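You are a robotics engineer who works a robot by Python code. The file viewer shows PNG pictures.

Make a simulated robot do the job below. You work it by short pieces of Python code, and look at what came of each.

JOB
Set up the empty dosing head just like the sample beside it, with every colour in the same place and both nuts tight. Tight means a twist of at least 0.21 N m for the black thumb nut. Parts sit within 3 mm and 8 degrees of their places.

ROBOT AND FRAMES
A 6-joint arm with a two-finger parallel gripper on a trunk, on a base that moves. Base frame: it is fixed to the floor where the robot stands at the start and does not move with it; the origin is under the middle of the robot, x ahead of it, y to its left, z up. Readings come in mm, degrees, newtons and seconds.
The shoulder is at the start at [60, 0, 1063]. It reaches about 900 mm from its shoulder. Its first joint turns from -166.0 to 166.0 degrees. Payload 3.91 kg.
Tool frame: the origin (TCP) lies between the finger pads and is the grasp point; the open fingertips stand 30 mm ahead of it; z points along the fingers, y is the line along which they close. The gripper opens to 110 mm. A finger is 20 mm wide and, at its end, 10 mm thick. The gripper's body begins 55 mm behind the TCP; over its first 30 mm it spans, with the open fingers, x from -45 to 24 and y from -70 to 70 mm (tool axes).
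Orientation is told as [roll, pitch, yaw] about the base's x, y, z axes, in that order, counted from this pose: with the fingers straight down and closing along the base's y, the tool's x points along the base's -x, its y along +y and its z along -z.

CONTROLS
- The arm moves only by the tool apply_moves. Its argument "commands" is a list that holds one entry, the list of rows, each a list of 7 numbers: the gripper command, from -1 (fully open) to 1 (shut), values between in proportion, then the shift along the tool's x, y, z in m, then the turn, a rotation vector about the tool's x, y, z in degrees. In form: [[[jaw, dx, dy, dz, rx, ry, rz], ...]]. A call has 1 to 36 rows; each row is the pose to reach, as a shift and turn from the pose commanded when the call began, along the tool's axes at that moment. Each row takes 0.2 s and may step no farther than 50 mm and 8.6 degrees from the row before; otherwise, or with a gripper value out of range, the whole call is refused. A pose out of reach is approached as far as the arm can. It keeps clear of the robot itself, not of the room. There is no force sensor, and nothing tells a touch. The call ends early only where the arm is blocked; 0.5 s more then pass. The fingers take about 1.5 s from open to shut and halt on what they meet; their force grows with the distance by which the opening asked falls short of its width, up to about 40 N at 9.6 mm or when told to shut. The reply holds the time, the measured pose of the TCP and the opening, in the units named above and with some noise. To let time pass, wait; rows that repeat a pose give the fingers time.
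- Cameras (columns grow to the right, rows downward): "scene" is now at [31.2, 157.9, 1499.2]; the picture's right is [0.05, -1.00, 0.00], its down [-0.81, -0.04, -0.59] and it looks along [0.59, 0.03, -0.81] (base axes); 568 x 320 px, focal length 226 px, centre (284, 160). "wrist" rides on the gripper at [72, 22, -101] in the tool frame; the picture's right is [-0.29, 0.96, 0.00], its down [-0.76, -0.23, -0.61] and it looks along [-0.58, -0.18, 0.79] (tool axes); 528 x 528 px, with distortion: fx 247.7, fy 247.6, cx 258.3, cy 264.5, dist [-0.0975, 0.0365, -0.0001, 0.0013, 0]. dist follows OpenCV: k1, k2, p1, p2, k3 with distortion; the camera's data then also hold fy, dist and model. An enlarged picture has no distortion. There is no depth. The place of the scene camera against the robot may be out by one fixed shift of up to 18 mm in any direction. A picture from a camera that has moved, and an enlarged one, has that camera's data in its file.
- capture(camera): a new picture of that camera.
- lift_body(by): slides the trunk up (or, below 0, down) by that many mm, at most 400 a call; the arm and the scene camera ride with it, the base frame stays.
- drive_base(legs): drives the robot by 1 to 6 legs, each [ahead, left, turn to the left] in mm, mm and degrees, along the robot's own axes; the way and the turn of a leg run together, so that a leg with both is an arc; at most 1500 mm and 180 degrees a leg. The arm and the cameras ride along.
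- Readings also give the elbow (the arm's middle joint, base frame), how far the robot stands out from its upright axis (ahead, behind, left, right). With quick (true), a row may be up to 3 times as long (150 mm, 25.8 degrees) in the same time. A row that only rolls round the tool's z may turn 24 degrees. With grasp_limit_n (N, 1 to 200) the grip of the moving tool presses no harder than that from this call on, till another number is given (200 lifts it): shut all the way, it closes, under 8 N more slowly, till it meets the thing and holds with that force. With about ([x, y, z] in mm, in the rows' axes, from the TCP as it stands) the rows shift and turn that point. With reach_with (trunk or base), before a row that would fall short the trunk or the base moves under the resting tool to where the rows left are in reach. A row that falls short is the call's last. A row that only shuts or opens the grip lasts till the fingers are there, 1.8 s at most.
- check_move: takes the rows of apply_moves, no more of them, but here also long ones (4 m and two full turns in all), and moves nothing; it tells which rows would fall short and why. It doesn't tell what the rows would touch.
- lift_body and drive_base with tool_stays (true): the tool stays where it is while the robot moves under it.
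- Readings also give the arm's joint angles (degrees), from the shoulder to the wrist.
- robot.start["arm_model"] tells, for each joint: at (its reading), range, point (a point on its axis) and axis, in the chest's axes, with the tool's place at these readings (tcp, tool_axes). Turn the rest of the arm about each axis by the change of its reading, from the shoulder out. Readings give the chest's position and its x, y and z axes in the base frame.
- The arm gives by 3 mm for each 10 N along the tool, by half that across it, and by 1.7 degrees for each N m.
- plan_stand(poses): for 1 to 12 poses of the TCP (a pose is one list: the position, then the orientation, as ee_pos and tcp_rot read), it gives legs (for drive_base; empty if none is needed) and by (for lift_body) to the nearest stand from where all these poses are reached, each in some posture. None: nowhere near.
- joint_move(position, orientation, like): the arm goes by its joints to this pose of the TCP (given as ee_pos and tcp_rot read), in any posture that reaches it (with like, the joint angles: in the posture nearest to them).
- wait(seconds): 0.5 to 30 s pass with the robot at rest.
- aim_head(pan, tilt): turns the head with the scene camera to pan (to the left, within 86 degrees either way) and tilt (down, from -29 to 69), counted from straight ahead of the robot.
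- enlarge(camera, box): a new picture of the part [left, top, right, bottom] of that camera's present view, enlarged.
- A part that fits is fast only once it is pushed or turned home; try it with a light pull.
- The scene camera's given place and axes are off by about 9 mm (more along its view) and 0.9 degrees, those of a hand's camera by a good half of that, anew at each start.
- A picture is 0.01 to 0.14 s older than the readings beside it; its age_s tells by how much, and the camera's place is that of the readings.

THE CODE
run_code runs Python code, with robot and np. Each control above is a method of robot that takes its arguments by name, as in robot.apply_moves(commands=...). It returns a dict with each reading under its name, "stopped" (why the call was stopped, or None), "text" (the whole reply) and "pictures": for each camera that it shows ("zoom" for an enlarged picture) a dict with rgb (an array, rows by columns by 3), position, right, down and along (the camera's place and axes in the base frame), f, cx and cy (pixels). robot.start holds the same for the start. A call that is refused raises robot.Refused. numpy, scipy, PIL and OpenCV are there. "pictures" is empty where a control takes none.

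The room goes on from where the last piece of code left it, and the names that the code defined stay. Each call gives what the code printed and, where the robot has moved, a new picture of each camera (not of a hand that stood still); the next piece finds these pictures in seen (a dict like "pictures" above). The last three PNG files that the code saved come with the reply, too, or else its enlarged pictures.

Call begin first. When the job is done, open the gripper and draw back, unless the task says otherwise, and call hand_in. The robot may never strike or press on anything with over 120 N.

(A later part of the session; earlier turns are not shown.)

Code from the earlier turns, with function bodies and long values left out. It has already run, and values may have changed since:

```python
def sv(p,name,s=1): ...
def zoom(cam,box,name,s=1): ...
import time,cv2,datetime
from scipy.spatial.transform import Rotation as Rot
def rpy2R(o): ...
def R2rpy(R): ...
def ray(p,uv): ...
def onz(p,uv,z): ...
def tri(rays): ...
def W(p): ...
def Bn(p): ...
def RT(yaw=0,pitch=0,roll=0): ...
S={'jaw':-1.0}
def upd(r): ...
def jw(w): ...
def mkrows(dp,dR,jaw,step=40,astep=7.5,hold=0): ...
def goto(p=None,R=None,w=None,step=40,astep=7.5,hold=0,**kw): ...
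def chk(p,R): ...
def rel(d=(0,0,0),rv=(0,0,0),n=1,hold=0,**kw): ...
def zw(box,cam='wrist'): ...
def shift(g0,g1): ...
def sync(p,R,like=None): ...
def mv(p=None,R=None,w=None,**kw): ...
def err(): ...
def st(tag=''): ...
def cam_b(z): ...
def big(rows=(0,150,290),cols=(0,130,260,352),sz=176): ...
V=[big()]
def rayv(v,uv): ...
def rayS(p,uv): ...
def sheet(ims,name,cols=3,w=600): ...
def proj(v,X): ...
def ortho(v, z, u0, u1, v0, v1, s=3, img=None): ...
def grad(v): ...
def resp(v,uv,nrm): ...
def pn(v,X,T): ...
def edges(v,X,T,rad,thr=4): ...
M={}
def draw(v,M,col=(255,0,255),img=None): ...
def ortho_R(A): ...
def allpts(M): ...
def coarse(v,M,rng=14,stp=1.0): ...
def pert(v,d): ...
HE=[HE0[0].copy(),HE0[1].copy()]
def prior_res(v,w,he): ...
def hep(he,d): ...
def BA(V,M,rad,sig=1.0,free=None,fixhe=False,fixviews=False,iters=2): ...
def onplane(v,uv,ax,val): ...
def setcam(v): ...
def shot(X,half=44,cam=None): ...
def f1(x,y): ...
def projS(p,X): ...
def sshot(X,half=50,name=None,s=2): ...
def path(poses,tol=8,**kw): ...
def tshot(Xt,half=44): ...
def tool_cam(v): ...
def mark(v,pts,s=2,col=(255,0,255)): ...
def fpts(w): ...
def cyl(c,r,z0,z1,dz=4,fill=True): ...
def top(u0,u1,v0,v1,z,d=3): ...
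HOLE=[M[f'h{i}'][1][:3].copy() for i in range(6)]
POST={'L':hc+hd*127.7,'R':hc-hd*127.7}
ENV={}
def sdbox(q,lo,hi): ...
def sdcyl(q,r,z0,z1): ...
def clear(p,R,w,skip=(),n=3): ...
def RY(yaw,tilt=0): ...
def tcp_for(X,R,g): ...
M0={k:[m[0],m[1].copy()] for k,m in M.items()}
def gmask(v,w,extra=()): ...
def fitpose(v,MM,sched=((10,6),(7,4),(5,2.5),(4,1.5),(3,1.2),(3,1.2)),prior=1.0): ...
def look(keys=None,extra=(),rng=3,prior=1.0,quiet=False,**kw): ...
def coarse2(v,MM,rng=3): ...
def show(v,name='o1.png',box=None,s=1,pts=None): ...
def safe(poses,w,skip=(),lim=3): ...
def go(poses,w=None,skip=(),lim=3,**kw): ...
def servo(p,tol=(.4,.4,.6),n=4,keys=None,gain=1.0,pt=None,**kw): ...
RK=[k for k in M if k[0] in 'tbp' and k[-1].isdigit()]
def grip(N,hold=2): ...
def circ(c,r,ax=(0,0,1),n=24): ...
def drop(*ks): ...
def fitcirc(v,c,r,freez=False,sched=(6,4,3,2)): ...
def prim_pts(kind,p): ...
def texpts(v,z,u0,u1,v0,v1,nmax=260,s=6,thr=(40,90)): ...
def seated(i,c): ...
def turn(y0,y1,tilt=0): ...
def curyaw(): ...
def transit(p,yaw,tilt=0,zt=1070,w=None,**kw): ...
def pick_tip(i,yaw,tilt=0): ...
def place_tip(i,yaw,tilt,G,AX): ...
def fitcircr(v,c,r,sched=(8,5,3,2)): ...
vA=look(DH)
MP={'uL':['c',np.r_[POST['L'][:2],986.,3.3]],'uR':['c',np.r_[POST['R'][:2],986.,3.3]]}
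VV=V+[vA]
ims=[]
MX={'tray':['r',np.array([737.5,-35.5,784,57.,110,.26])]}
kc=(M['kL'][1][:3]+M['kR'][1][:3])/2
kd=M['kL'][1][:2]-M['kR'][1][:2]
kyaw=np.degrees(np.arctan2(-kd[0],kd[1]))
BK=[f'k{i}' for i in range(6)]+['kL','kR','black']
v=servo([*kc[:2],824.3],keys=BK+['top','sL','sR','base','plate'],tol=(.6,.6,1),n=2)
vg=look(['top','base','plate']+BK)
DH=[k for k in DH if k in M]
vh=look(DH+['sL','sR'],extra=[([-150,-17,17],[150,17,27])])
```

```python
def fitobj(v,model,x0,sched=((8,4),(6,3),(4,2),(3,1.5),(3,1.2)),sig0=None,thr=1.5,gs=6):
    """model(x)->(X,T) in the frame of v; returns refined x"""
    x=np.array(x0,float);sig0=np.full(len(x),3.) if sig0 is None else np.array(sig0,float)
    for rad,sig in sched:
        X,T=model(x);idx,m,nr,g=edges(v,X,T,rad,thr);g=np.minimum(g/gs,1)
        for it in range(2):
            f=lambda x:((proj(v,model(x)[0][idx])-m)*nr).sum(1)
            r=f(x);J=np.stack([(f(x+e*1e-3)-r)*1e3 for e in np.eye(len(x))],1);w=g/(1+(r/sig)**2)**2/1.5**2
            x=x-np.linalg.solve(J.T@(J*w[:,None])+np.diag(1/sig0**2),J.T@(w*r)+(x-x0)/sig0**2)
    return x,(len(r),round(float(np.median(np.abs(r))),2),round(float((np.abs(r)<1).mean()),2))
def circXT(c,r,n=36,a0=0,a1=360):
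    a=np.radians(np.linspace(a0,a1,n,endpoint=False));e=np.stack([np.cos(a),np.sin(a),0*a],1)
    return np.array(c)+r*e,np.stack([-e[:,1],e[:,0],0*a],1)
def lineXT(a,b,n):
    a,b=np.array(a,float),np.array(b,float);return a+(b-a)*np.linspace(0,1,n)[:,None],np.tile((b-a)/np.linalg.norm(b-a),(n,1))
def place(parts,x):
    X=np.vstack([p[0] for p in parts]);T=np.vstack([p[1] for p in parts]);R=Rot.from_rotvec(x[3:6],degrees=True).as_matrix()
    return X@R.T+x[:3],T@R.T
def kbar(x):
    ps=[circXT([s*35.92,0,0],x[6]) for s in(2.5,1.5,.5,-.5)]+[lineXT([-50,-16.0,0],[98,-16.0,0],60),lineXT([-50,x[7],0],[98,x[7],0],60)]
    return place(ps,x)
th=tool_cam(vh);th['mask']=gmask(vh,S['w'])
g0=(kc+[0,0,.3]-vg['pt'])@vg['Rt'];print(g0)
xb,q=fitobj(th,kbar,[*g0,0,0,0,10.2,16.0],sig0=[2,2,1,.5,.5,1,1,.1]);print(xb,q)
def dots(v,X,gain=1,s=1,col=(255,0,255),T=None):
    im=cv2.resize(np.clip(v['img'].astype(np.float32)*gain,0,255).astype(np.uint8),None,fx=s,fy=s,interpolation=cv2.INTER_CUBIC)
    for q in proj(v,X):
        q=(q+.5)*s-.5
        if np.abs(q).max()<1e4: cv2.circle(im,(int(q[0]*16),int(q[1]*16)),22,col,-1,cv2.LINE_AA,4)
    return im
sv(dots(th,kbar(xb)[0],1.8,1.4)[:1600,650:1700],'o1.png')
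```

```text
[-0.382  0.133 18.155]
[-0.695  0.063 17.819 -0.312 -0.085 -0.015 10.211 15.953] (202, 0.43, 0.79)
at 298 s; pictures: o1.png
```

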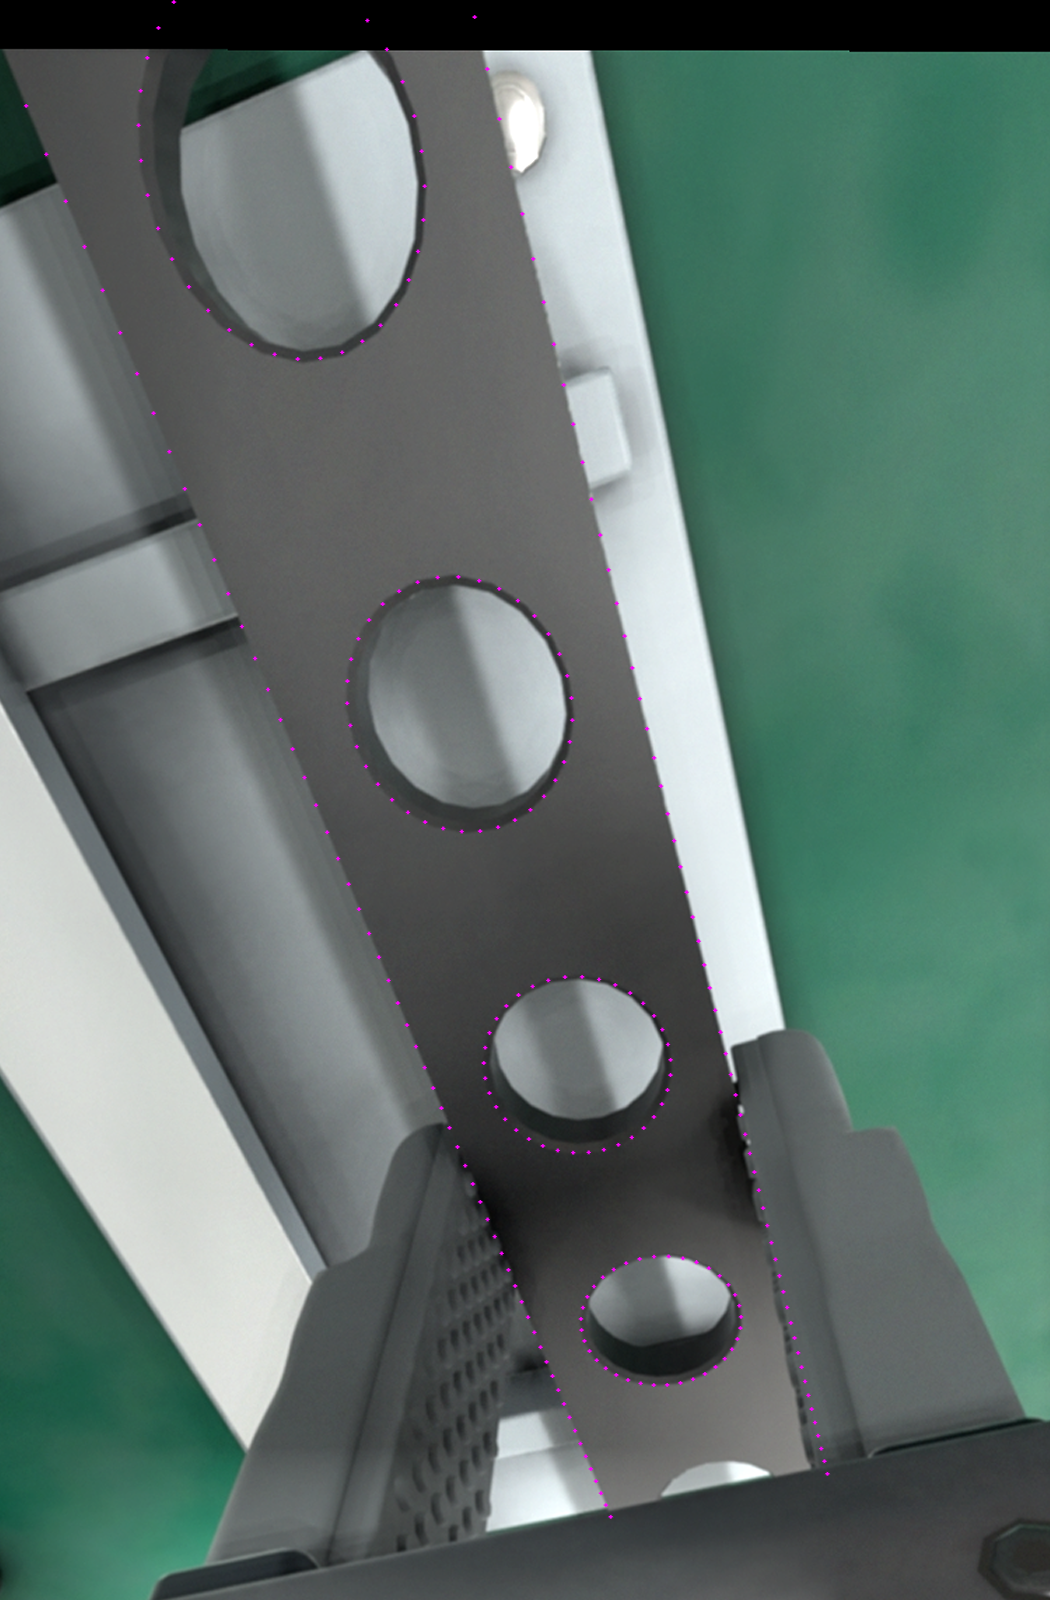

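```python
print(onplane(V[14],(513/.7,568/.7),2,784),onplane(V[14],(823/.7,483/.7),2,784))
b=onplane(V[14],(823/.7,483/.7),2,784)[0]
MX={'tray':['r',np.array([(678.7+b)/2,-34.9,784,(b-678.7)/2,109.3,.26])]}
for rad,sig in[(5,3),(4,2.5),(3,1.5),(2.5,1.2)]: r_=BA(V,MX,rad,sig,fixhe=True,fixviews=True)
print(r_,MX);M.update(MX);DH+=['tray','sL','sR']
PC=(MP['uL'][1][:3]+MP['uR'][1][:3])/2;pd=(MP['uL'][1][:3]-MP['uR'][1][:3]);PYAW=0.145
def barends(v,xb,half=127.69,dz=0):
    R=Rot.from_rotvec(xb[3:6],degrees=True).as_matrix();E=np.array([[-half,0,dz],[half,0,dz]])@R.T+xb[:3]
    E=E@v['Rt'].T+v['pt'];return E[np.argsort(-E[:,1])]
def barservo(model,xb,zb,thick,n=5,tol=.3,keys=None,width=17,sig0=None,gain=.75,move=True):
    for i in range(n+1):
        v=look(keys or DH+RK,extra=[([-150,-width,xb[2]-1],[150,width,xb[2]+thick+1])],quiet=True)
        th=tool_cam(v);th['mask']=gmask(v,S['w']);xb,q=fitobj(th,model,xb,sig0=sig0,sched=((5,3),(4,2),(3,1.5),(3,1.2)))
        E=barends(v,xb,dz=thick);eL=POST['L'][:2]-E[0,:2];eR=POST['R'][:2]-E[1,:2];e=np.r_[(eL+eR)/2,zb-E[:,2].mean()];ey=np.degrees((eR[0]-eL[0])/255.4)
        print(' bar eL',eL.round(2),'eR',eR.round(2),'zbot',E[:,2].round(2),'yaw',round(ey,3),'| xb',xb[:6].round(2),q,v['fit'],'true-cmd',(v['pt']-S['c']).round(2))
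        if (max(np.linalg.norm(eL),np.linalg.norm(eR))<tol and abs(e[2])<1.5) or i==n or not move: break
        if np.abs(e).max()>8: raise RuntimeError('large')
        e=e*(np.abs(e)>[.12,.12,.8]);ey=ey*(abs(ey)>.04)
        mv(S['c']+gain*e,Rot.from_euler('z',gain*ey,degrees=True).as_matrix()@S['Rc'],hold=2)
    return v,xb
SK=[1,1,.5,.3,.3,.5,.05,.05]
mv([*S['c'][:2],1040],step=25);mv([PC[0],PC[1]-.7,1040],RY(90+PYAW),step=20);mv(S['c']+[0,0,-20],step=10,hold=2)
v,xb=barservo(kbar,xb,994,8,tol=.5,sig0=SK);show(v,'o1.png',s=.9)
```

```text
[ 807.961 -143.632  784.   ] [808.2    74.356 784.   ]
(536, np.float64(0.21994800509932616), np.float64(0.9645522388059702)) {'tray': ['r', array([743.53 , -34.89 , 783.701,  64.941, 109.809,   0.263])]}
 bar eL [-1.28 -0.55] eR [-0.62 -0.57] zbot [993.13 992.89] yaw 0.15 | xb [-0.74  0.04 17.93 -0.3  -0.06 -0.02] (204, 0.21, 0.91) (414, 0.14, 0.99) true-cmd [ 1.04  0.52 -1.06]
 bar eL [-0.39 -0.29] eR [ 0.24 -0.31] zbot [994.64 994.2 ] yaw 0.141 | xb [-0.74  0.03 17.97 -0.31 -0.1  -0.03] (204, 0.2, 0.91) (417, 0.15, 0.98) true-cmd [ 0.86  0.67 -0.35]
at 304 s; pictures: scene, wrist, o1.png
```

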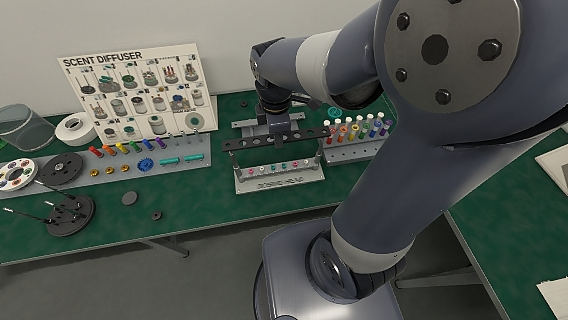

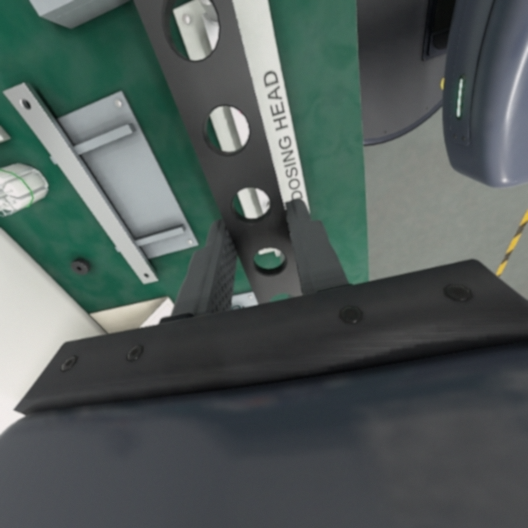

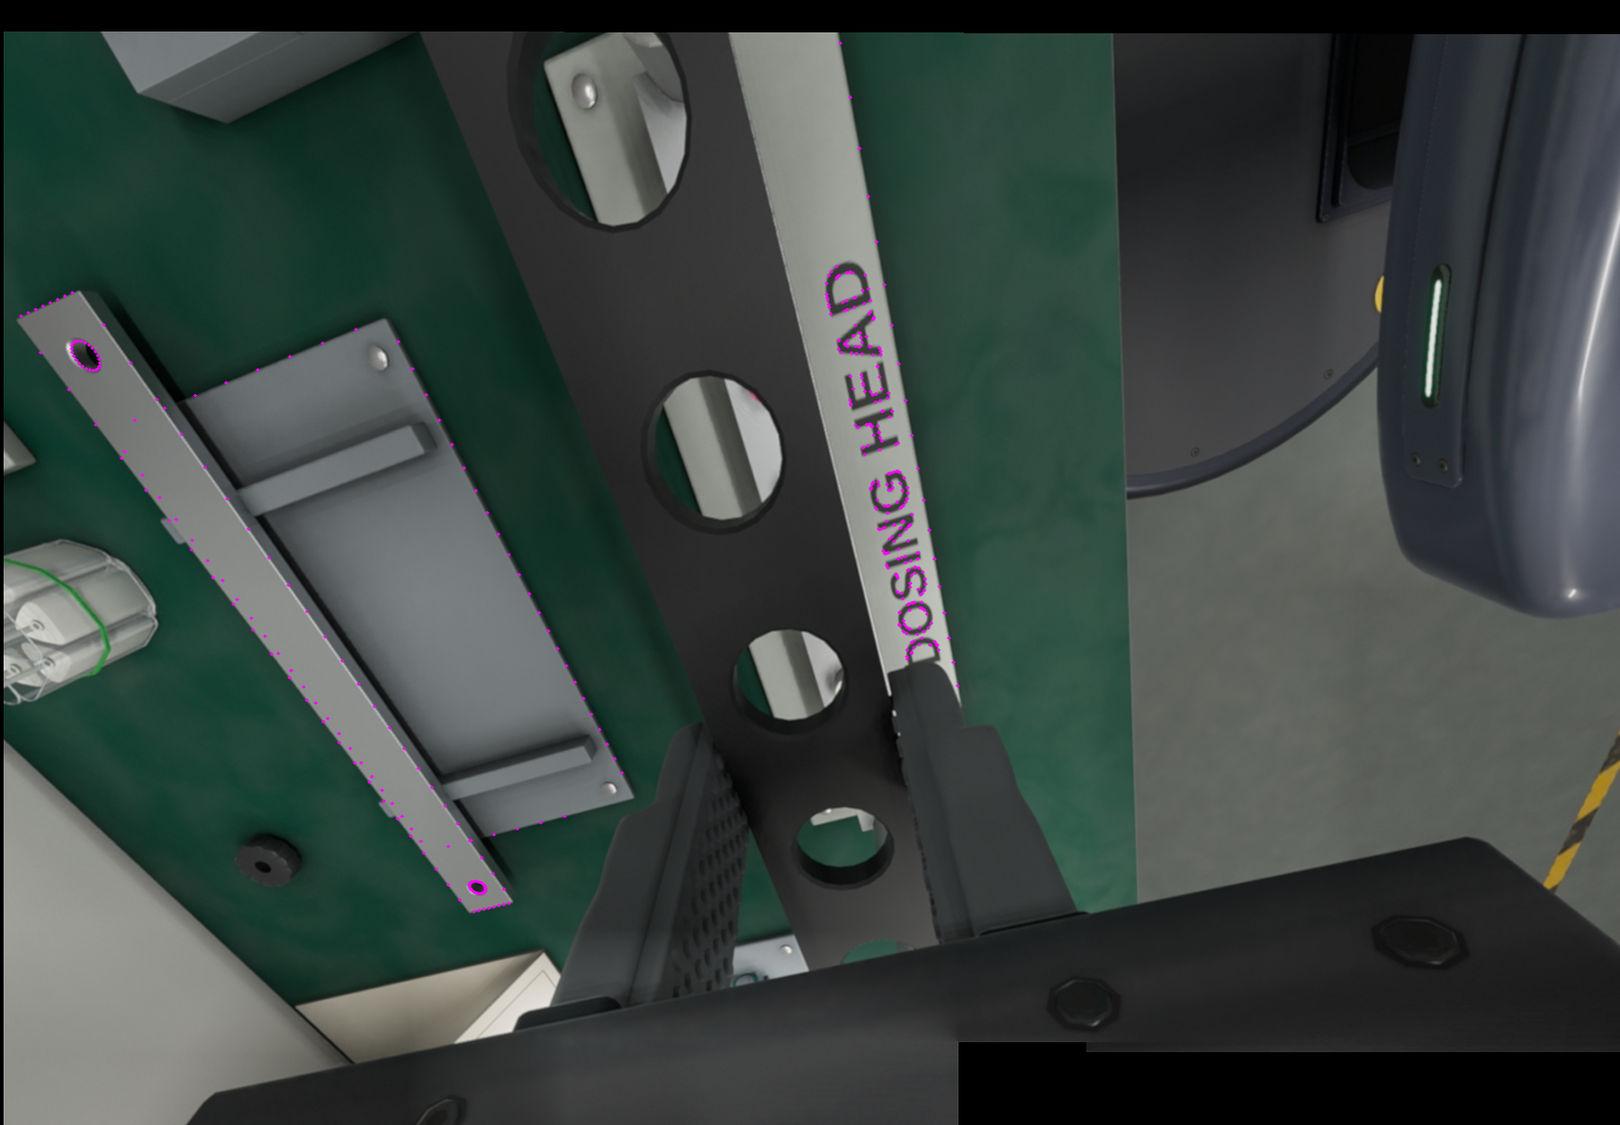

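```python
mv(S['c']+[0,0,-14],step=4,hold=2);st()
v,xb=barservo(kbar,xb,980,8,tol=.8,sig0=SK,n=1)
mv(S['c']+[0,0,-13],step=4,hold=2);st()
v,xb=barservo(kbar,xb,967,8,tol=.35,sig0=SK)
a=sshot([*POST['L'][:2],975],24)['rgb'];b=sshot([*POST['R'][:2],975],24)['rgb'];sv(np.hstack([a,b]),'o1.png',1.5)
```

```text
cmd [ 543.4   -36.62 1006.74] [ 0.    0.   90.26] err [-0.88 -0.03  0.26] [-0.1  -0.   -0.36] w 31.6 q [-16.7, 14.4, 0.0, 109.2, -0.1, 56.4, -73.0] t 305.5
 bar eL [ 0.65 -0.19] eR [ 1.29 -0.2 ] zbot [980.73 980.61] yaw 0.144 | xb [-0.74  0.03 17.94 -0.3  -0.05 -0.01] (204, 0.21, 0.91) (395, 0.12, 0.98) true-cmd [-0.15  0.58 -0.13]
 bar eL [0.92 0.44] eR [-0.58  0.41] zbot [980.92 980.79] yaw -0.337 | xb [-0.74  0.04 17.95 -0.3  -0.08 -0.03] (204, 0.23, 0.91) (395, 0.14, 0.99) true-cmd [-0.07  0.13  0.07]
 cmd [544.12 -36.77 993.74] [ 0.    0.   90.37] err [ 0.04 -0.62  1.16] [-0.2  -0.    0.13] w 31.6 q [-16.5, 15.8, 0.0, 110.2, -0.2, 54.0, -73.6] t 307.6
 bar eL [1.55 0.71] eR [0.08 0.69] zbot [968.14 968.18] yaw -0.328 | xb [-0.74  0.03 17.94 -0.31 -0.06 -0.02] (204, 0.21, 0.9) (374, 0.13, 0.99) true-cmd [-0.72 -0.14  0.36]
 bar eL [-0.19  0.37] eR [0.43 0.35] zbot [966.85 966.97] yaw 0.14 | xb [-0.74  0.03 17.95 -0.32 -0.07 -0.02] (204, 0.19, 0.9) (374, 0.11, 0.99) true-cmd [-0.63 -0.32 -0.02]
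 bar eL [-0.06  0.41] eR [0.52 0.39] zbot [966.86 966.99] yaw 0.131 | xb [-0.74  0.03 17.95 -0.32 -0.08 -0.02] (204, 0.21, 0.89) (374, 0.14, 0.99) true-cmd [-0.73 -0.62  0.01]
 bar eL [-0.33 -0.21] eR [ 0.15 -0.23] zbot [967.32 967.33] yaw 0.108 | xb [-0.74  0.04 17.94 -0.3  -0.09 -0.03] (205, 0.21, 0.89) (376, 0.14, 0.99) true-cmd [-0.58 -0.3   0.39]
 bar eL [0.62 0.19] eR [-0.9   0.16] zbot [967.5  967.59] yaw -0.341 | xb [-0.73  0.03 17.96 -0.31 -0.12 -0.03] (204, 0.23, 0.9) (374, 0.13, 0.99) true-cmd [-0.55 -0.51  0.63]
 bar eL [-0.62 -0.08] eR [-0.68 -0.1 ] zbot [967.5  966.95] yaw -0.012 | xb [-0.74  0.01 17.96 -0.34 -0.1  -0.02] (204, 0.21, 0.89) (376, 0.13, 0.98) true-cmd [ 0.04 -0.45  0.32]
at 311 s; pictures: scene, wrist, o1.png
```

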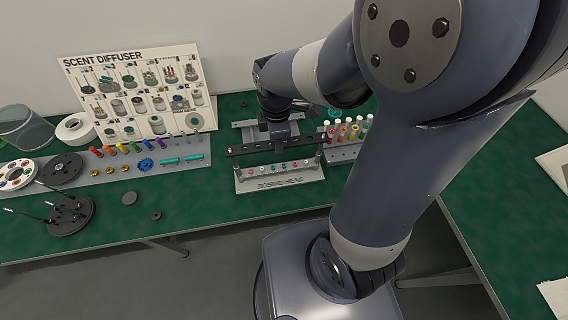

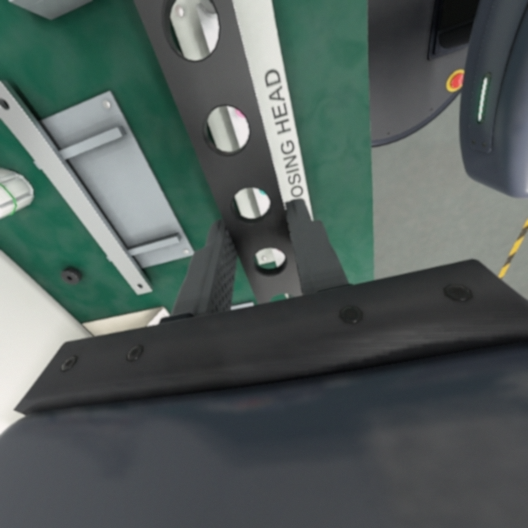

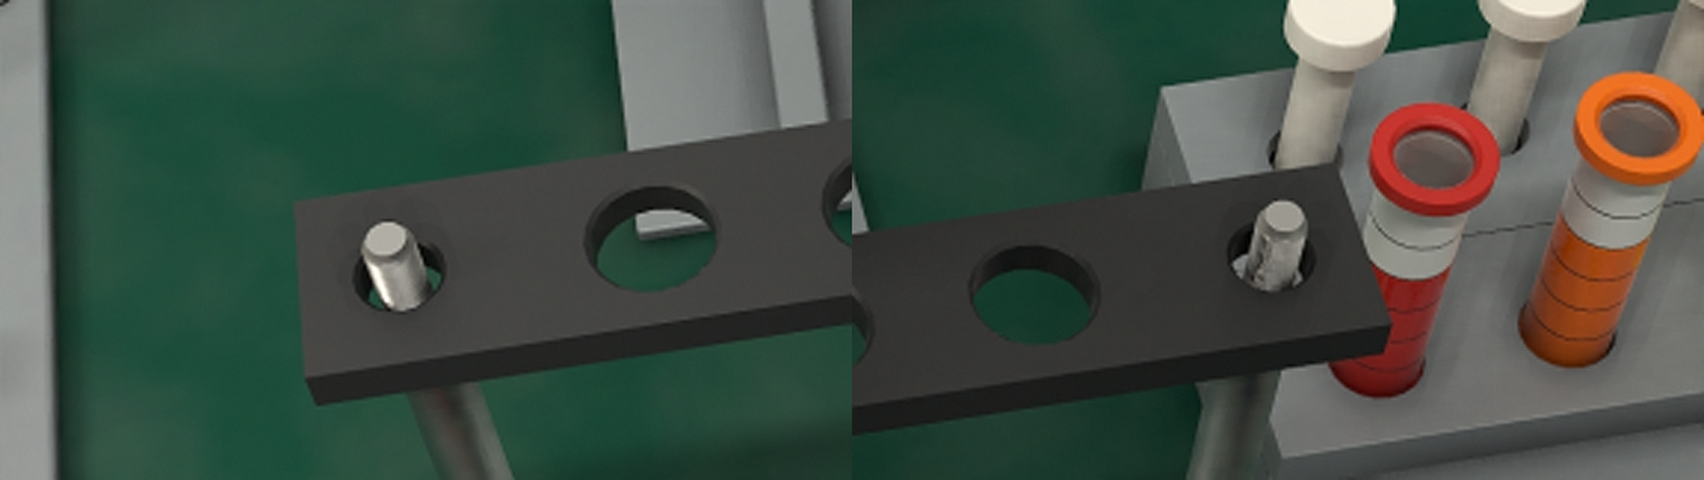

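```python
mv(S['c']+[-.45,0,-3],step=2,hold=2)
v,xb=barservo(kbar,xb,964,8,sig0=SK,move=False)
mv(S['c']+[0,0,-5],step=1.5,hold=2);st()
v,xb=barservo(kbar,xb,959,8,sig0=SK,move=False)
```

```text
bar eL [ 0.59 -0.72] eR [ 0.37 -0.74] zbot [964.41 963.94] yaw -0.049 | xb [-0.74  0.02 17.95 -0.34 -0.07 -0.02] (204, 0.22, 0.89) (367, 0.11, 0.99) true-cmd [-0.61  0.18  0.26]
 cmd [544.36 -35.72 984.87] [ 0.    0.   90.15] err [-0.37  0.11  0.53] [-0.1   0.2   0.05] w 31.6 q [-16.7, 17.1, 0.0, 110.6, -0.1, 52.4, -73.2] t 313.4
 bar eL [-0.03 -0.43] eR [-0.05 -0.45] zbot [959.31 959.24] yaw -0.004 | xb [-0.74  0.03 17.94 -0.33 -0.03 -0.01] (204, 0.23, 0.89) (351, 0.14, 1.0) true-cmd [-0.11 -0.08  0.34]
at 313 s; pictures: scene, wrist, 1488_zoom.png, 1489_zoom.png, 1490_zoom.png
```

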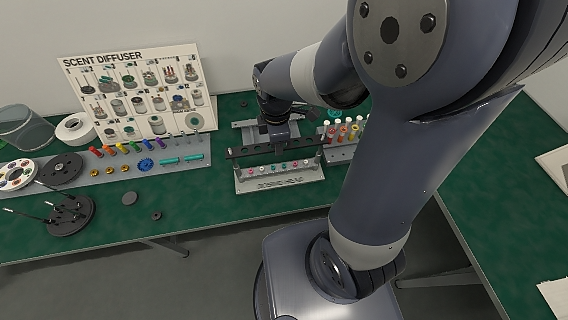

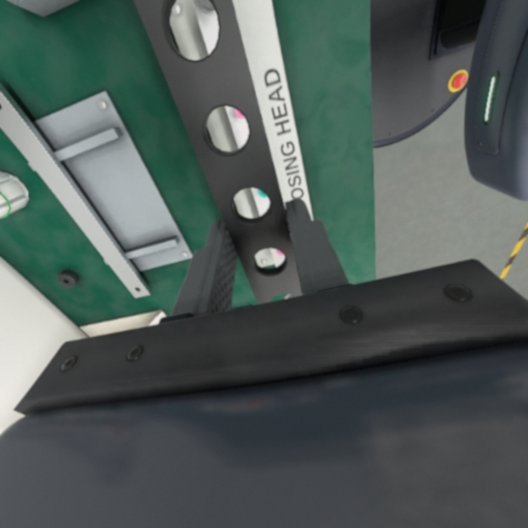

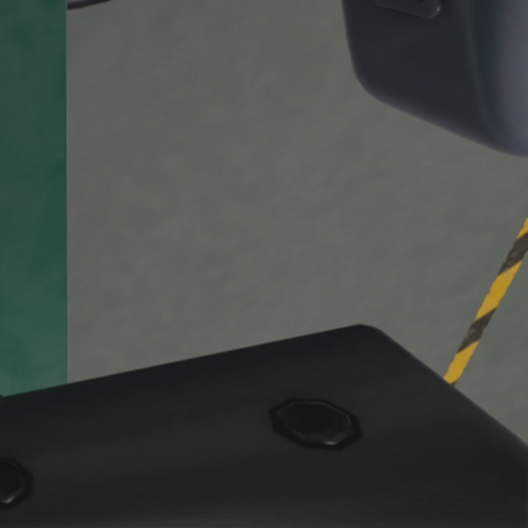

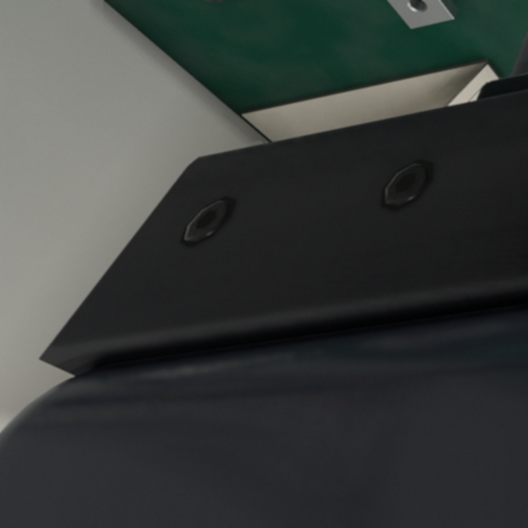

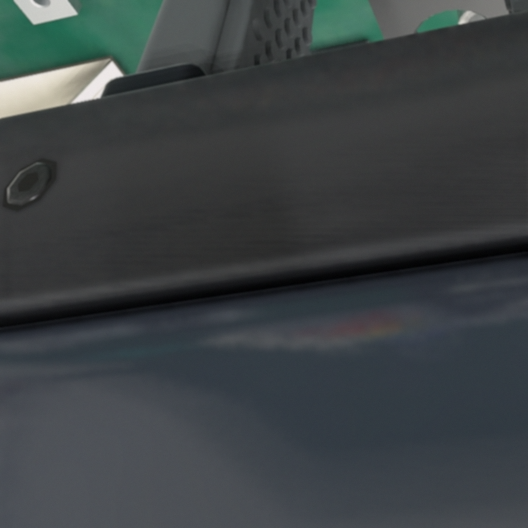

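```python
for dz in(-20,-25,-20):
    mv(S['c']+[0,-.1,dz],step=4,hold=1);st()
    v,xb=barservo(kbar,xb,959,8,sig0=SK,move=False)
    if abs(v['pt'][2]-S['c'][2])>2: raise RuntimeError('catching')
for dz in(-3,-1.5,-1):
    mv(S['c']+[0,0,dz],step=1.5,hold=2);st()
    v,xb=barservo(kbar,xb,959,8,sig0=SK,move=False)
    if v['pt'][2]-S['c'][2]>1.2: break
a=sshot([*POST['L'][:2],895],24)['rgb'];b=sshot([*POST['R'][:2],895],24)['rgb'];sv(np.hstack([a,b]),'o1.png',1.5)
```

```text
cmd [544.36 -35.82 964.87] [ 0.    0.   90.15] err [-0.09 -0.75  0.83] [-0.1   0.2   0.05] w 31.6 q [-16.6, 19.7, 0.0, 111.8, -0.1, 48.6, -73.2] t 315.0
 bar eL [-0.09 -0.41] eR [ 0.03 -0.43] zbot [939.48 939.23] yaw 0.025 | xb [-0.73  0.03 17.97 -0.33 -0.08 -0.02] (203, 0.18, 0.88) (333, 0.22, 0.99) true-cmd [-0.1   0.    0.45]
 cmd [544.36 -35.92 939.87] [ 0.    0.   90.15] err [ 0.27 -0.25  1.13] [-0.1   0.3   0.05] w 31.6 q [-16.4, 23.2, 0.0, 113.2, 0.0, 43.7, -73.5] t 316.7
 bar eL [-0.28  0.21] eR [-0.2   0.19] zbot [913.88 913.47] yaw 0.018 | xb [-0.74  0.02 17.97 -0.33 -0.09 -0.01] (205, 0.17, 0.89) (308, 0.26, 0.96) true-cmd [ 0.1  -0.53 -0.23]
 cmd [544.36 -36.02 919.87] [ 0.    0.   90.15] err [-0.42  0.54 -0.17] [-0.    0.2   0.05] w 31.6 q [-16.4, 26.1, 0.0, 114.0, 0.0, 39.9, -73.5] t 318.2
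 bar eL [-0.41  0.04] eR [-0.25  0.02] zbot [894.61 894.16] yaw 0.036 | xb [-0.73  0.01 17.95 -0.33 -0.08  0.  ] (204, 0.16, 0.88) (276, 0.32, 0.93) true-cmd [ 0.14 -0.26  0.46]
 cmd [544.36 -36.02 916.87] [ 0.    0.   90.15] err [0.64 0.24 0.03] [-0.1   0.2   0.05] w 31.6 q [-16.6, 26.7, 0.0, 114.0, -0.1, 39.5, -73.2] t 319.1
 bar eL [-0.37 -0.22] eR [-0.18 -0.24] zbot [891.49 891.19] yaw 0.042 | xb [-0.74  0.01 17.95 -0.32 -0.09  0.  ] (203, 0.16, 0.89) (267, 0.31, 0.92) true-cmd [0.12 0.01 0.41]
 cmd [544.36 -36.02 915.37] [ 0.    0.   90.15] err [-0.36 -0.13  0.53] [-0.3   0.2   0.15] w 31.6 q [-16.6, 26.9, 0.0, 114.0, -0.1, 39.2, -73.2] t 319.8
 bar eL [-0.28 -0.28] eR [-0.09 -0.3 ] zbot [889.88 889.63] yaw 0.044 | xb [-0.73  0.02 17.95 -0.3  -0.08  0.  ] (204, 0.19, 0.89) (265, 0.32, 0.91) true-cmd [0.03 0.08 0.33]
 cmd [544.36 -36.02 914.37] [ 0.    0.   90.15] err [-0.24 -0.38  1.33] [-0.3   0.1   0.15] w 31.6 q [-16.6, 26.9, 0.0, 114.1, -0.2, 39.1, -73.2] t 320.5
 bar eL [-0.41  0.06] eR [-0.22  0.04] zbot [889.51 889.5 ] yaw 0.044 | xb [-0.73  0.01 17.96 -0.27 -0.06  0.  ] (203, 0.17, 0.89) (264, 0.3, 0.91) true-cmd [ 0.12 -0.24  1.09]
at 321 s; pictures: scene, wrist, o1.png
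```

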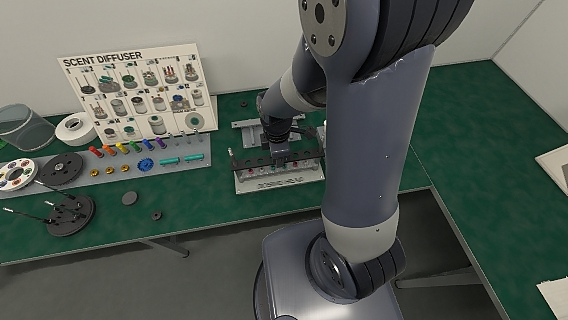

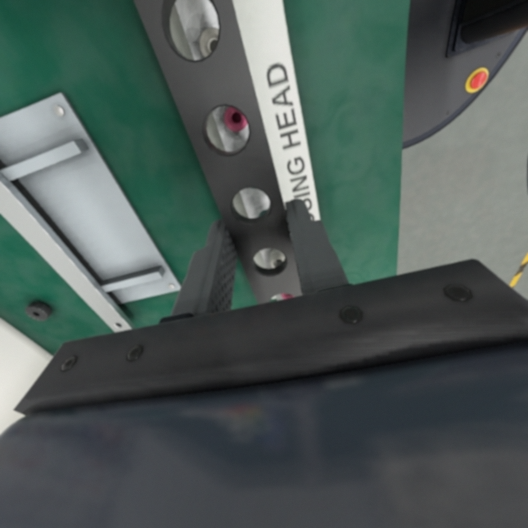

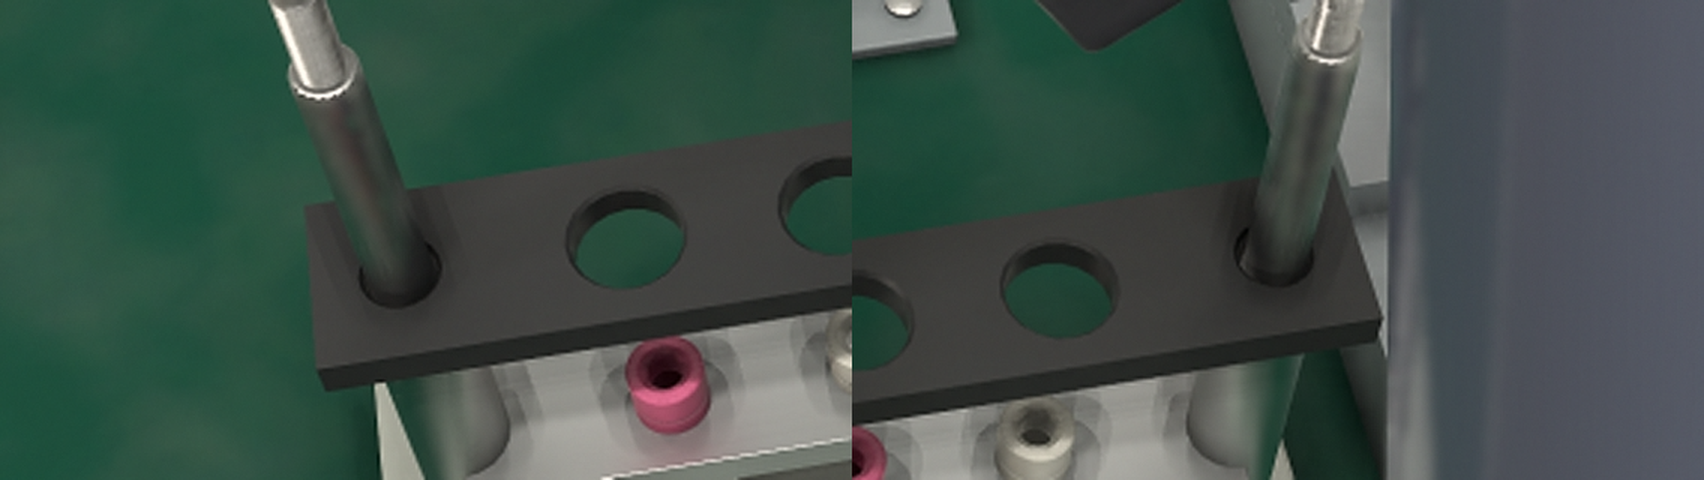

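```python
mv(w=48,hold=3);mv(S['c']+[0,0,40],step=10)
ENV['black']=top(528,560.3,-179,108,898)
DHF=['base','text','top','sL','sR','tray','uL','uR']
vs2=[]
for p,y in(([544,-36,1030],90),([590,-40,1045],0),([544,-36,1030],-90)):
    transit(p,y,0,zt=1045,w=110);vs2.append(look(DHF+RK))
MK={'kbar':['r',np.array([544.2,-35.5,897.9,16.0,142.8,.26])]}
for i in range(6): MK[f'K{i}']=['c',np.r_[HOLE[i][:2],897.9,10.2]]
def kbarW(x):
    ps=[circXT([0,s*35.92,0],10.21) for s in(2.5,1.5,.5,-.5,-1.5,-2.5)]+[lineXT([-16,-140,0],[-16,140,0],60),lineXT([16,-140,0],[16,140,0],60)]
    return place(ps,x)
for v in vs2: print(fitobj(v,kbarW,[544.13,-35.5,897.9,0,0,.15],sig0=[1,1,.5,.1,.1,.3],sched=((4,2),(3,1.5),(2,1.2),(2,1.2))))
show(vs2[1])
```

```text
look: true-cmd [ 0.72 -0.68 -0.54] [ 0.05 -0.    0.06] read-cmd [ 0.95 -1.58 -1.4 ] fit (418, 0.15, 0.99)
look: true-cmd [ 0.41 -0.59  0.76] [ 0.13 -0.09 -0.11] read-cmd [-0.26 -0.55  0.9 ] fit (847, 0.15, 0.95)
look: true-cmd [ 0.06 -1.29 -0.12] [-0.15 -0.01 -0.09] read-cmd [-0.14 -0.52  0.7 ] fit (342, 0.22, 0.96)
(array([544.69 , -35.259, 897.748,  -0.018,   0.009,   0.146]), (318, 0.4, 0.86))
(array([544.705, -35.344, 897.871,  -0.013,   0.01 ,   0.145]), (329, 0.35, 0.89))
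(array([544.619, -35.271, 897.868,  -0.032,  -0.006,   0.135]), (305, 0.33, 0.91))
at 332 s; pictures: scene, wrist, o1.png
```

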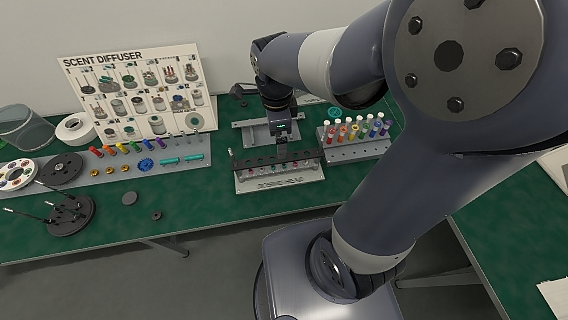

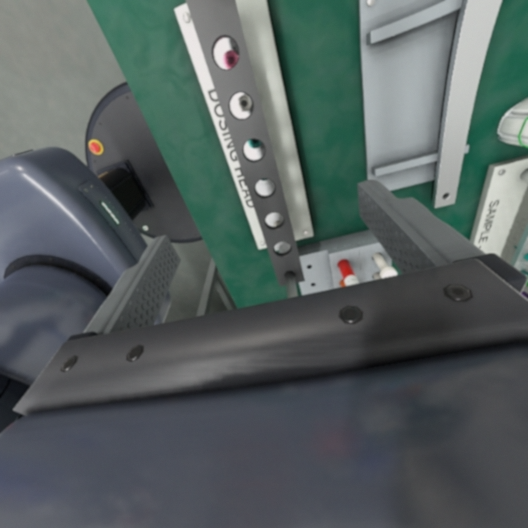

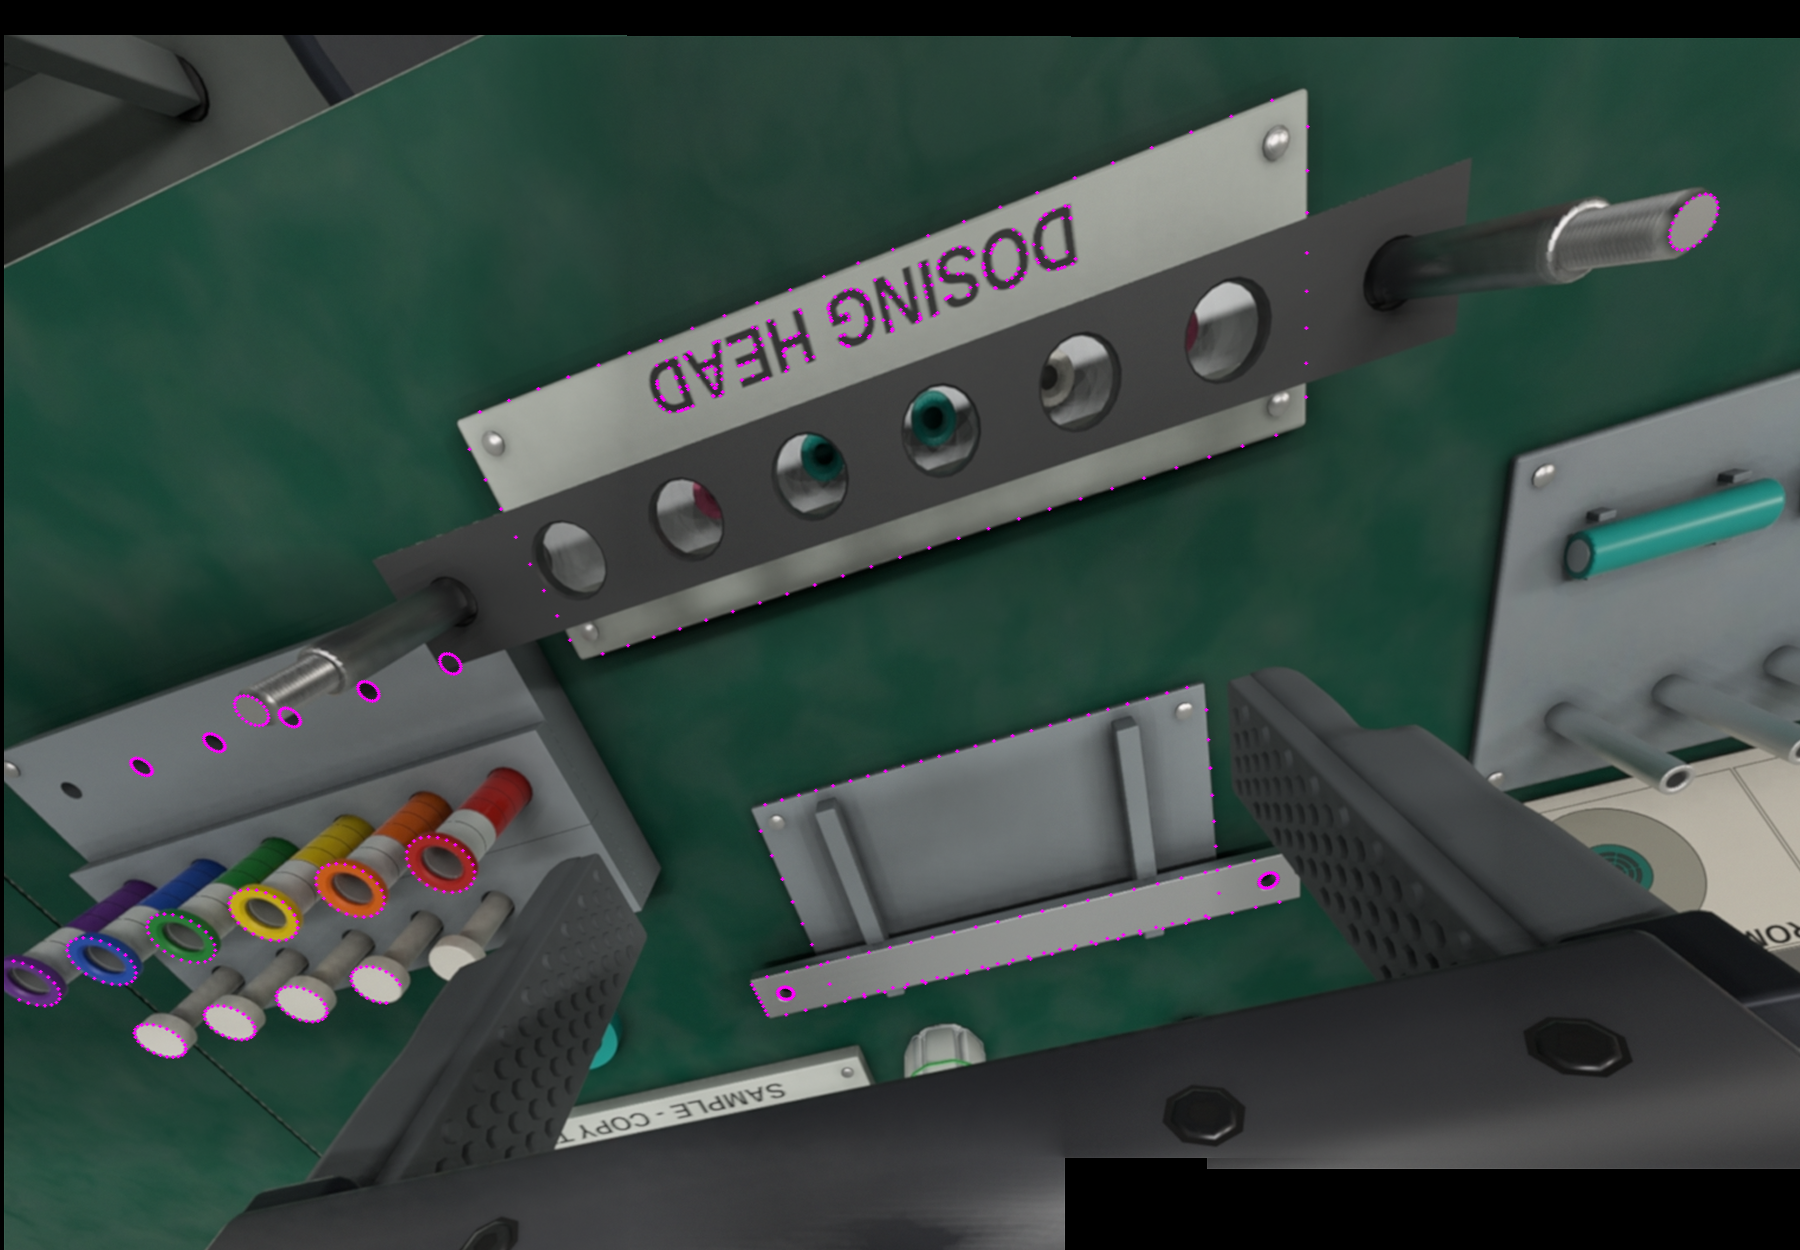

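```python
KB=np.array([544.68,-35.29,897.85,0,0,.143])
def pick_top(key,yaw,gz,w,N,lift,zt=1070):
    top_=M[key][1][:3].copy();g=np.array([0,0,gz]);R=RY(yaw)
    print('clear',transit(top_-R@g+[0,0,16],yaw,0,w=w,skip=(key,),zt=zt))
    v=servo(top_+[0,0,16],pt=g,keys=RK+['tray','base','top'],tol=(.8,.8,1.5),n=2)
    mv(S['c']+[0,0,(top_-(v['pt']+v['Rt']@g))[2]],step=6,hold=2)
    v=servo(top_,pt=g,keys=RK+['tray','base','top'],tol=(.5,.7,1.0),n=3)
    grip(N);G=(top_-v['pt'])@v['Rt'];G[1]=0
    mv(S['c']+[0,0,lift],step=8,hold=2);drop(key);st();print('G',G)
    return G
G=pick_top('b4',90,21,36,25,50)
h=tool_cam(tshot([0,0,50],70));sv(mark(h,np.vstack([circ(G,12),circ(G+[0,0,76],9),[G+[0,0,86]]])),'o1.png')
z=sshot(S['c']+[0,0,-80],30,'o2.png')
```

```text
clear (24.7, 'p4', 'tip')
 servo e [-1.19 -2.52  1.38] rot [ 0.17 -0.06 -0.11] true-cmd [ 1.17  2.46 -1.38] (163, 0.59, 0.71)
 servo e [-0.51 -0.43 -0.11] rot [ 0.16 -0.06 -0.11] true-cmd [ 1.38  2.26 -0.92] (157, 0.61, 0.73)
 servo e [ 0.31  0.72 -0.4 ] rot [ 0.1  -0.   -0.07] true-cmd [ 0.58  1.13 -0.52] (122, 0.78, 0.61)
 servo e [ 0.17  0.68 -0.59] rot [ 0.1  -0.01 -0.07] true-cmd [ 0.48  0.64 -0.33] (122, 0.68, 0.7)
grip cmd [ 624.2  -390.88  907.65] [ 0.  0. 90.] err [ 0.87 -0.88  0.85] [-0.  -0.1 -0.1] w 23.2 q [34.0, 43.3, 0.0, 85.8, 0.3, 50.9, -123.7] t 343.1
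 cmd [ 624.2  -390.88  957.65] [ 0.  0. 90.] err [-0.88  2.68 -0.15] [ 0.   0.  -0.1] w 23.2 q [33.9, 38.0, 0.0, 84.3, 0.2, 57.7, -123.6] t 345.0
G [-0.678  0.    21.593]
at 345 s; pictures: scene, wrist, o1.png, o2.png
```

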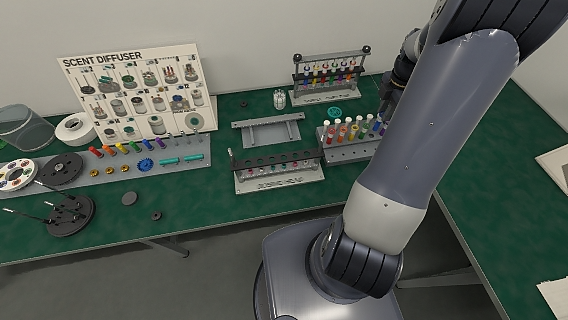

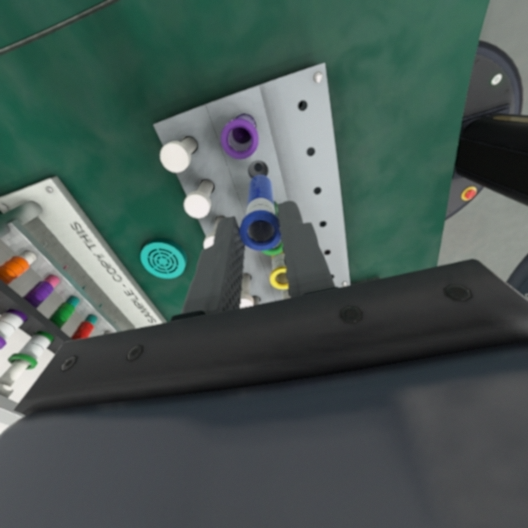

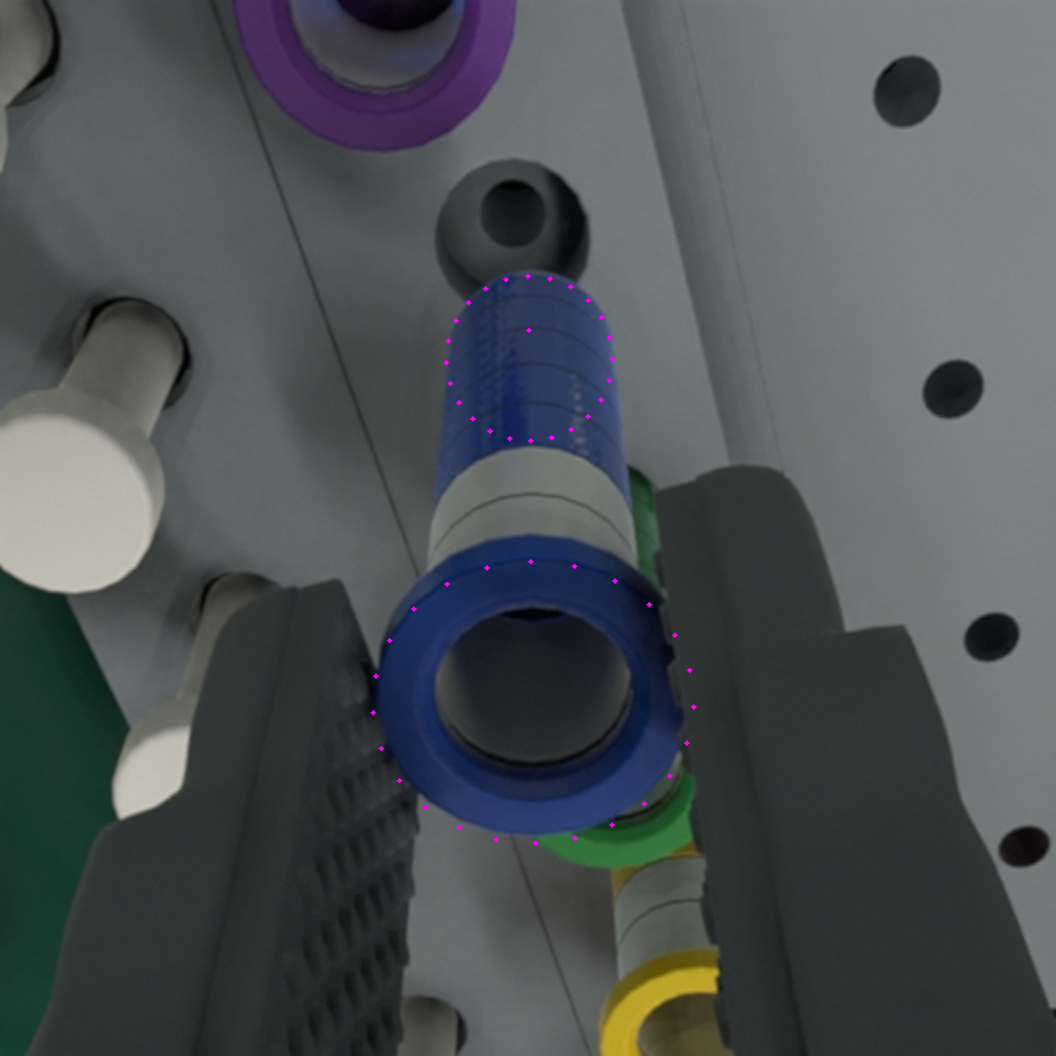

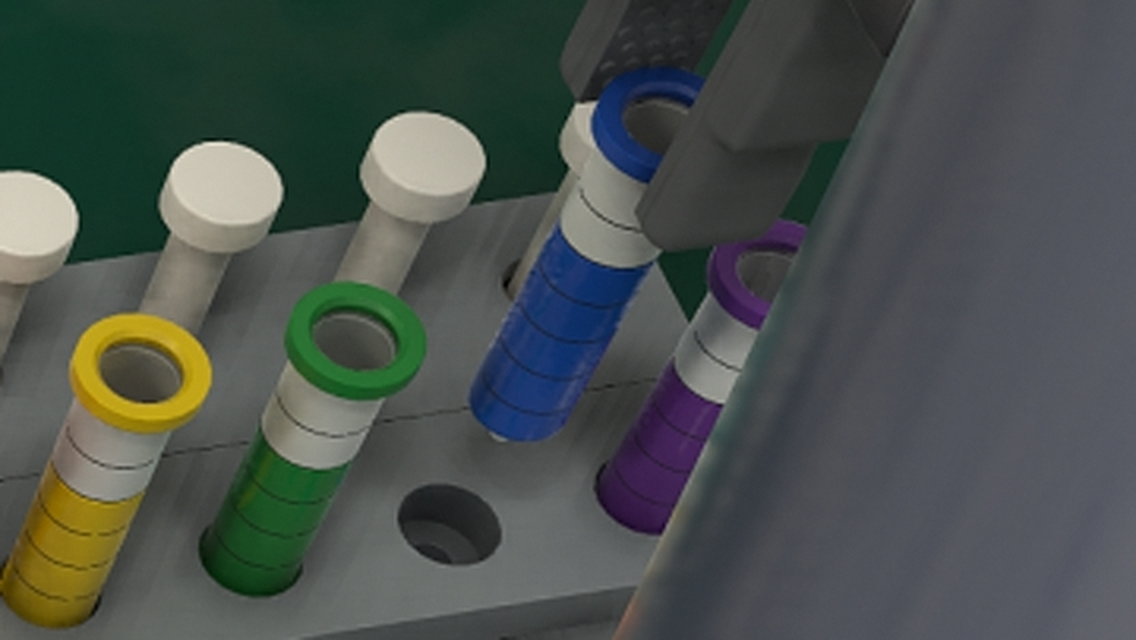

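```python
CAZ=np.degrees(np.arctan2(HE[0][1],HE[0][0]))
def sil(x,r,z0,z1,n):
    d=np.hypot(HE[0][0]-x[0],HE[0][1]-x[1]);a=np.degrees(np.arccos(r/d));out=[]
    for s in(-1,1):
        t=np.radians(CAZ+s*a);p=np.array([r*np.cos(t),r*np.sin(t),0]);out.append(lineXT(p+[0,0,z0],p+[0,0,z1],n))
    return out
def barrel(x):
    # x: top centre(3), rot(3), L, white length, inner r, flange thickness
    ps=[circXT([0,0,0],11.95,40,CAZ+100,CAZ+260),circXT([0,0,x[9]],11.95,24,CAZ-65,CAZ+65),circXT([0,0,x[7]],9,24,CAZ-70,CAZ+70),circXT([0,0,x[6]],9,24,CAZ-70,CAZ+70)]+sil(x,9,16,70,20)
    return place(ps,x)
def inhand(model,x0,sig0,half=60,c=(0,0,45),name='o1.png',**kw):
    h=tool_cam(tshot(c,half));h['mask']=gmask(h,S['w']-1)
    x,q=fitobj(h,model,x0,sig0=sig0,**kw);print(' inhand',x.round(2),q)
    if name: sv(dots(h,model(x)[0],1.3,1.6),name)
    return x,h
xB,h=inhand(barrel,[0,0,21.6,0,0,0,76,27,7.3,4.5],[1,.5,.4,.3,.15,.01,2,3,1,1])
# heights of the colour boundary on the barrels still in the rack
for v in (V[1],V[0],V[9],V[14]):
    o=[]
    for i in range(4):
        c=M0[f'b{i}'][1][:3];az=np.degrees(np.arctan2(*(v['C']-c)[1::-1]))
        x,q=fitobj(v,lambda x:circXT(c-[0,0,x[0]],9,24,az-50,az+50),[27.],sig0=[5]);o.append((round(x[0],2),q[0]))
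    print(o)
```

```text
inhand [-0.36  0.18 22.03 -0.09 -0.05  0.   76.39 27.56  7.3   3.31] (122, 0.39, 0.88)
[(np.float64(27.76), 24), (np.float64(27.61), 24), (np.float64(27.64), 24), (np.float64(27.42), 24)]
[(np.float64(27.66), 24), (np.float64(27.44), 24), (np.float64(27.77), 21), (np.float64(27.23), 21)]
[(np.float64(27.64), 20), (np.float64(27.46), 24), (np.float64(27.59), 24), (np.float64(27.34), 24)]
numpy/_core/fromnumeric.py:3860: RuntimeWarning: Mean of empty slice.
  return _methods._mean(a, axis=axis, dtype=dtype,
numpy/_core/_methods.py:144: RuntimeWarning: invalid value encountered in scalar divide
  ret = ret.dtype.type(ret / rcount)
code39:10: RuntimeWarning: Mean of empty slice.
  return x,(len(r),round(float(np.median(np.abs(r))),2),round(float((np.abs(r)<1).mean()),2))
[(np.float64(27.68), 24), (np.float64(27.41), 20), (np.float64(27.37), 16), (np.float64(27.0), 0)]
at 345 s; pictures: o1.png
```

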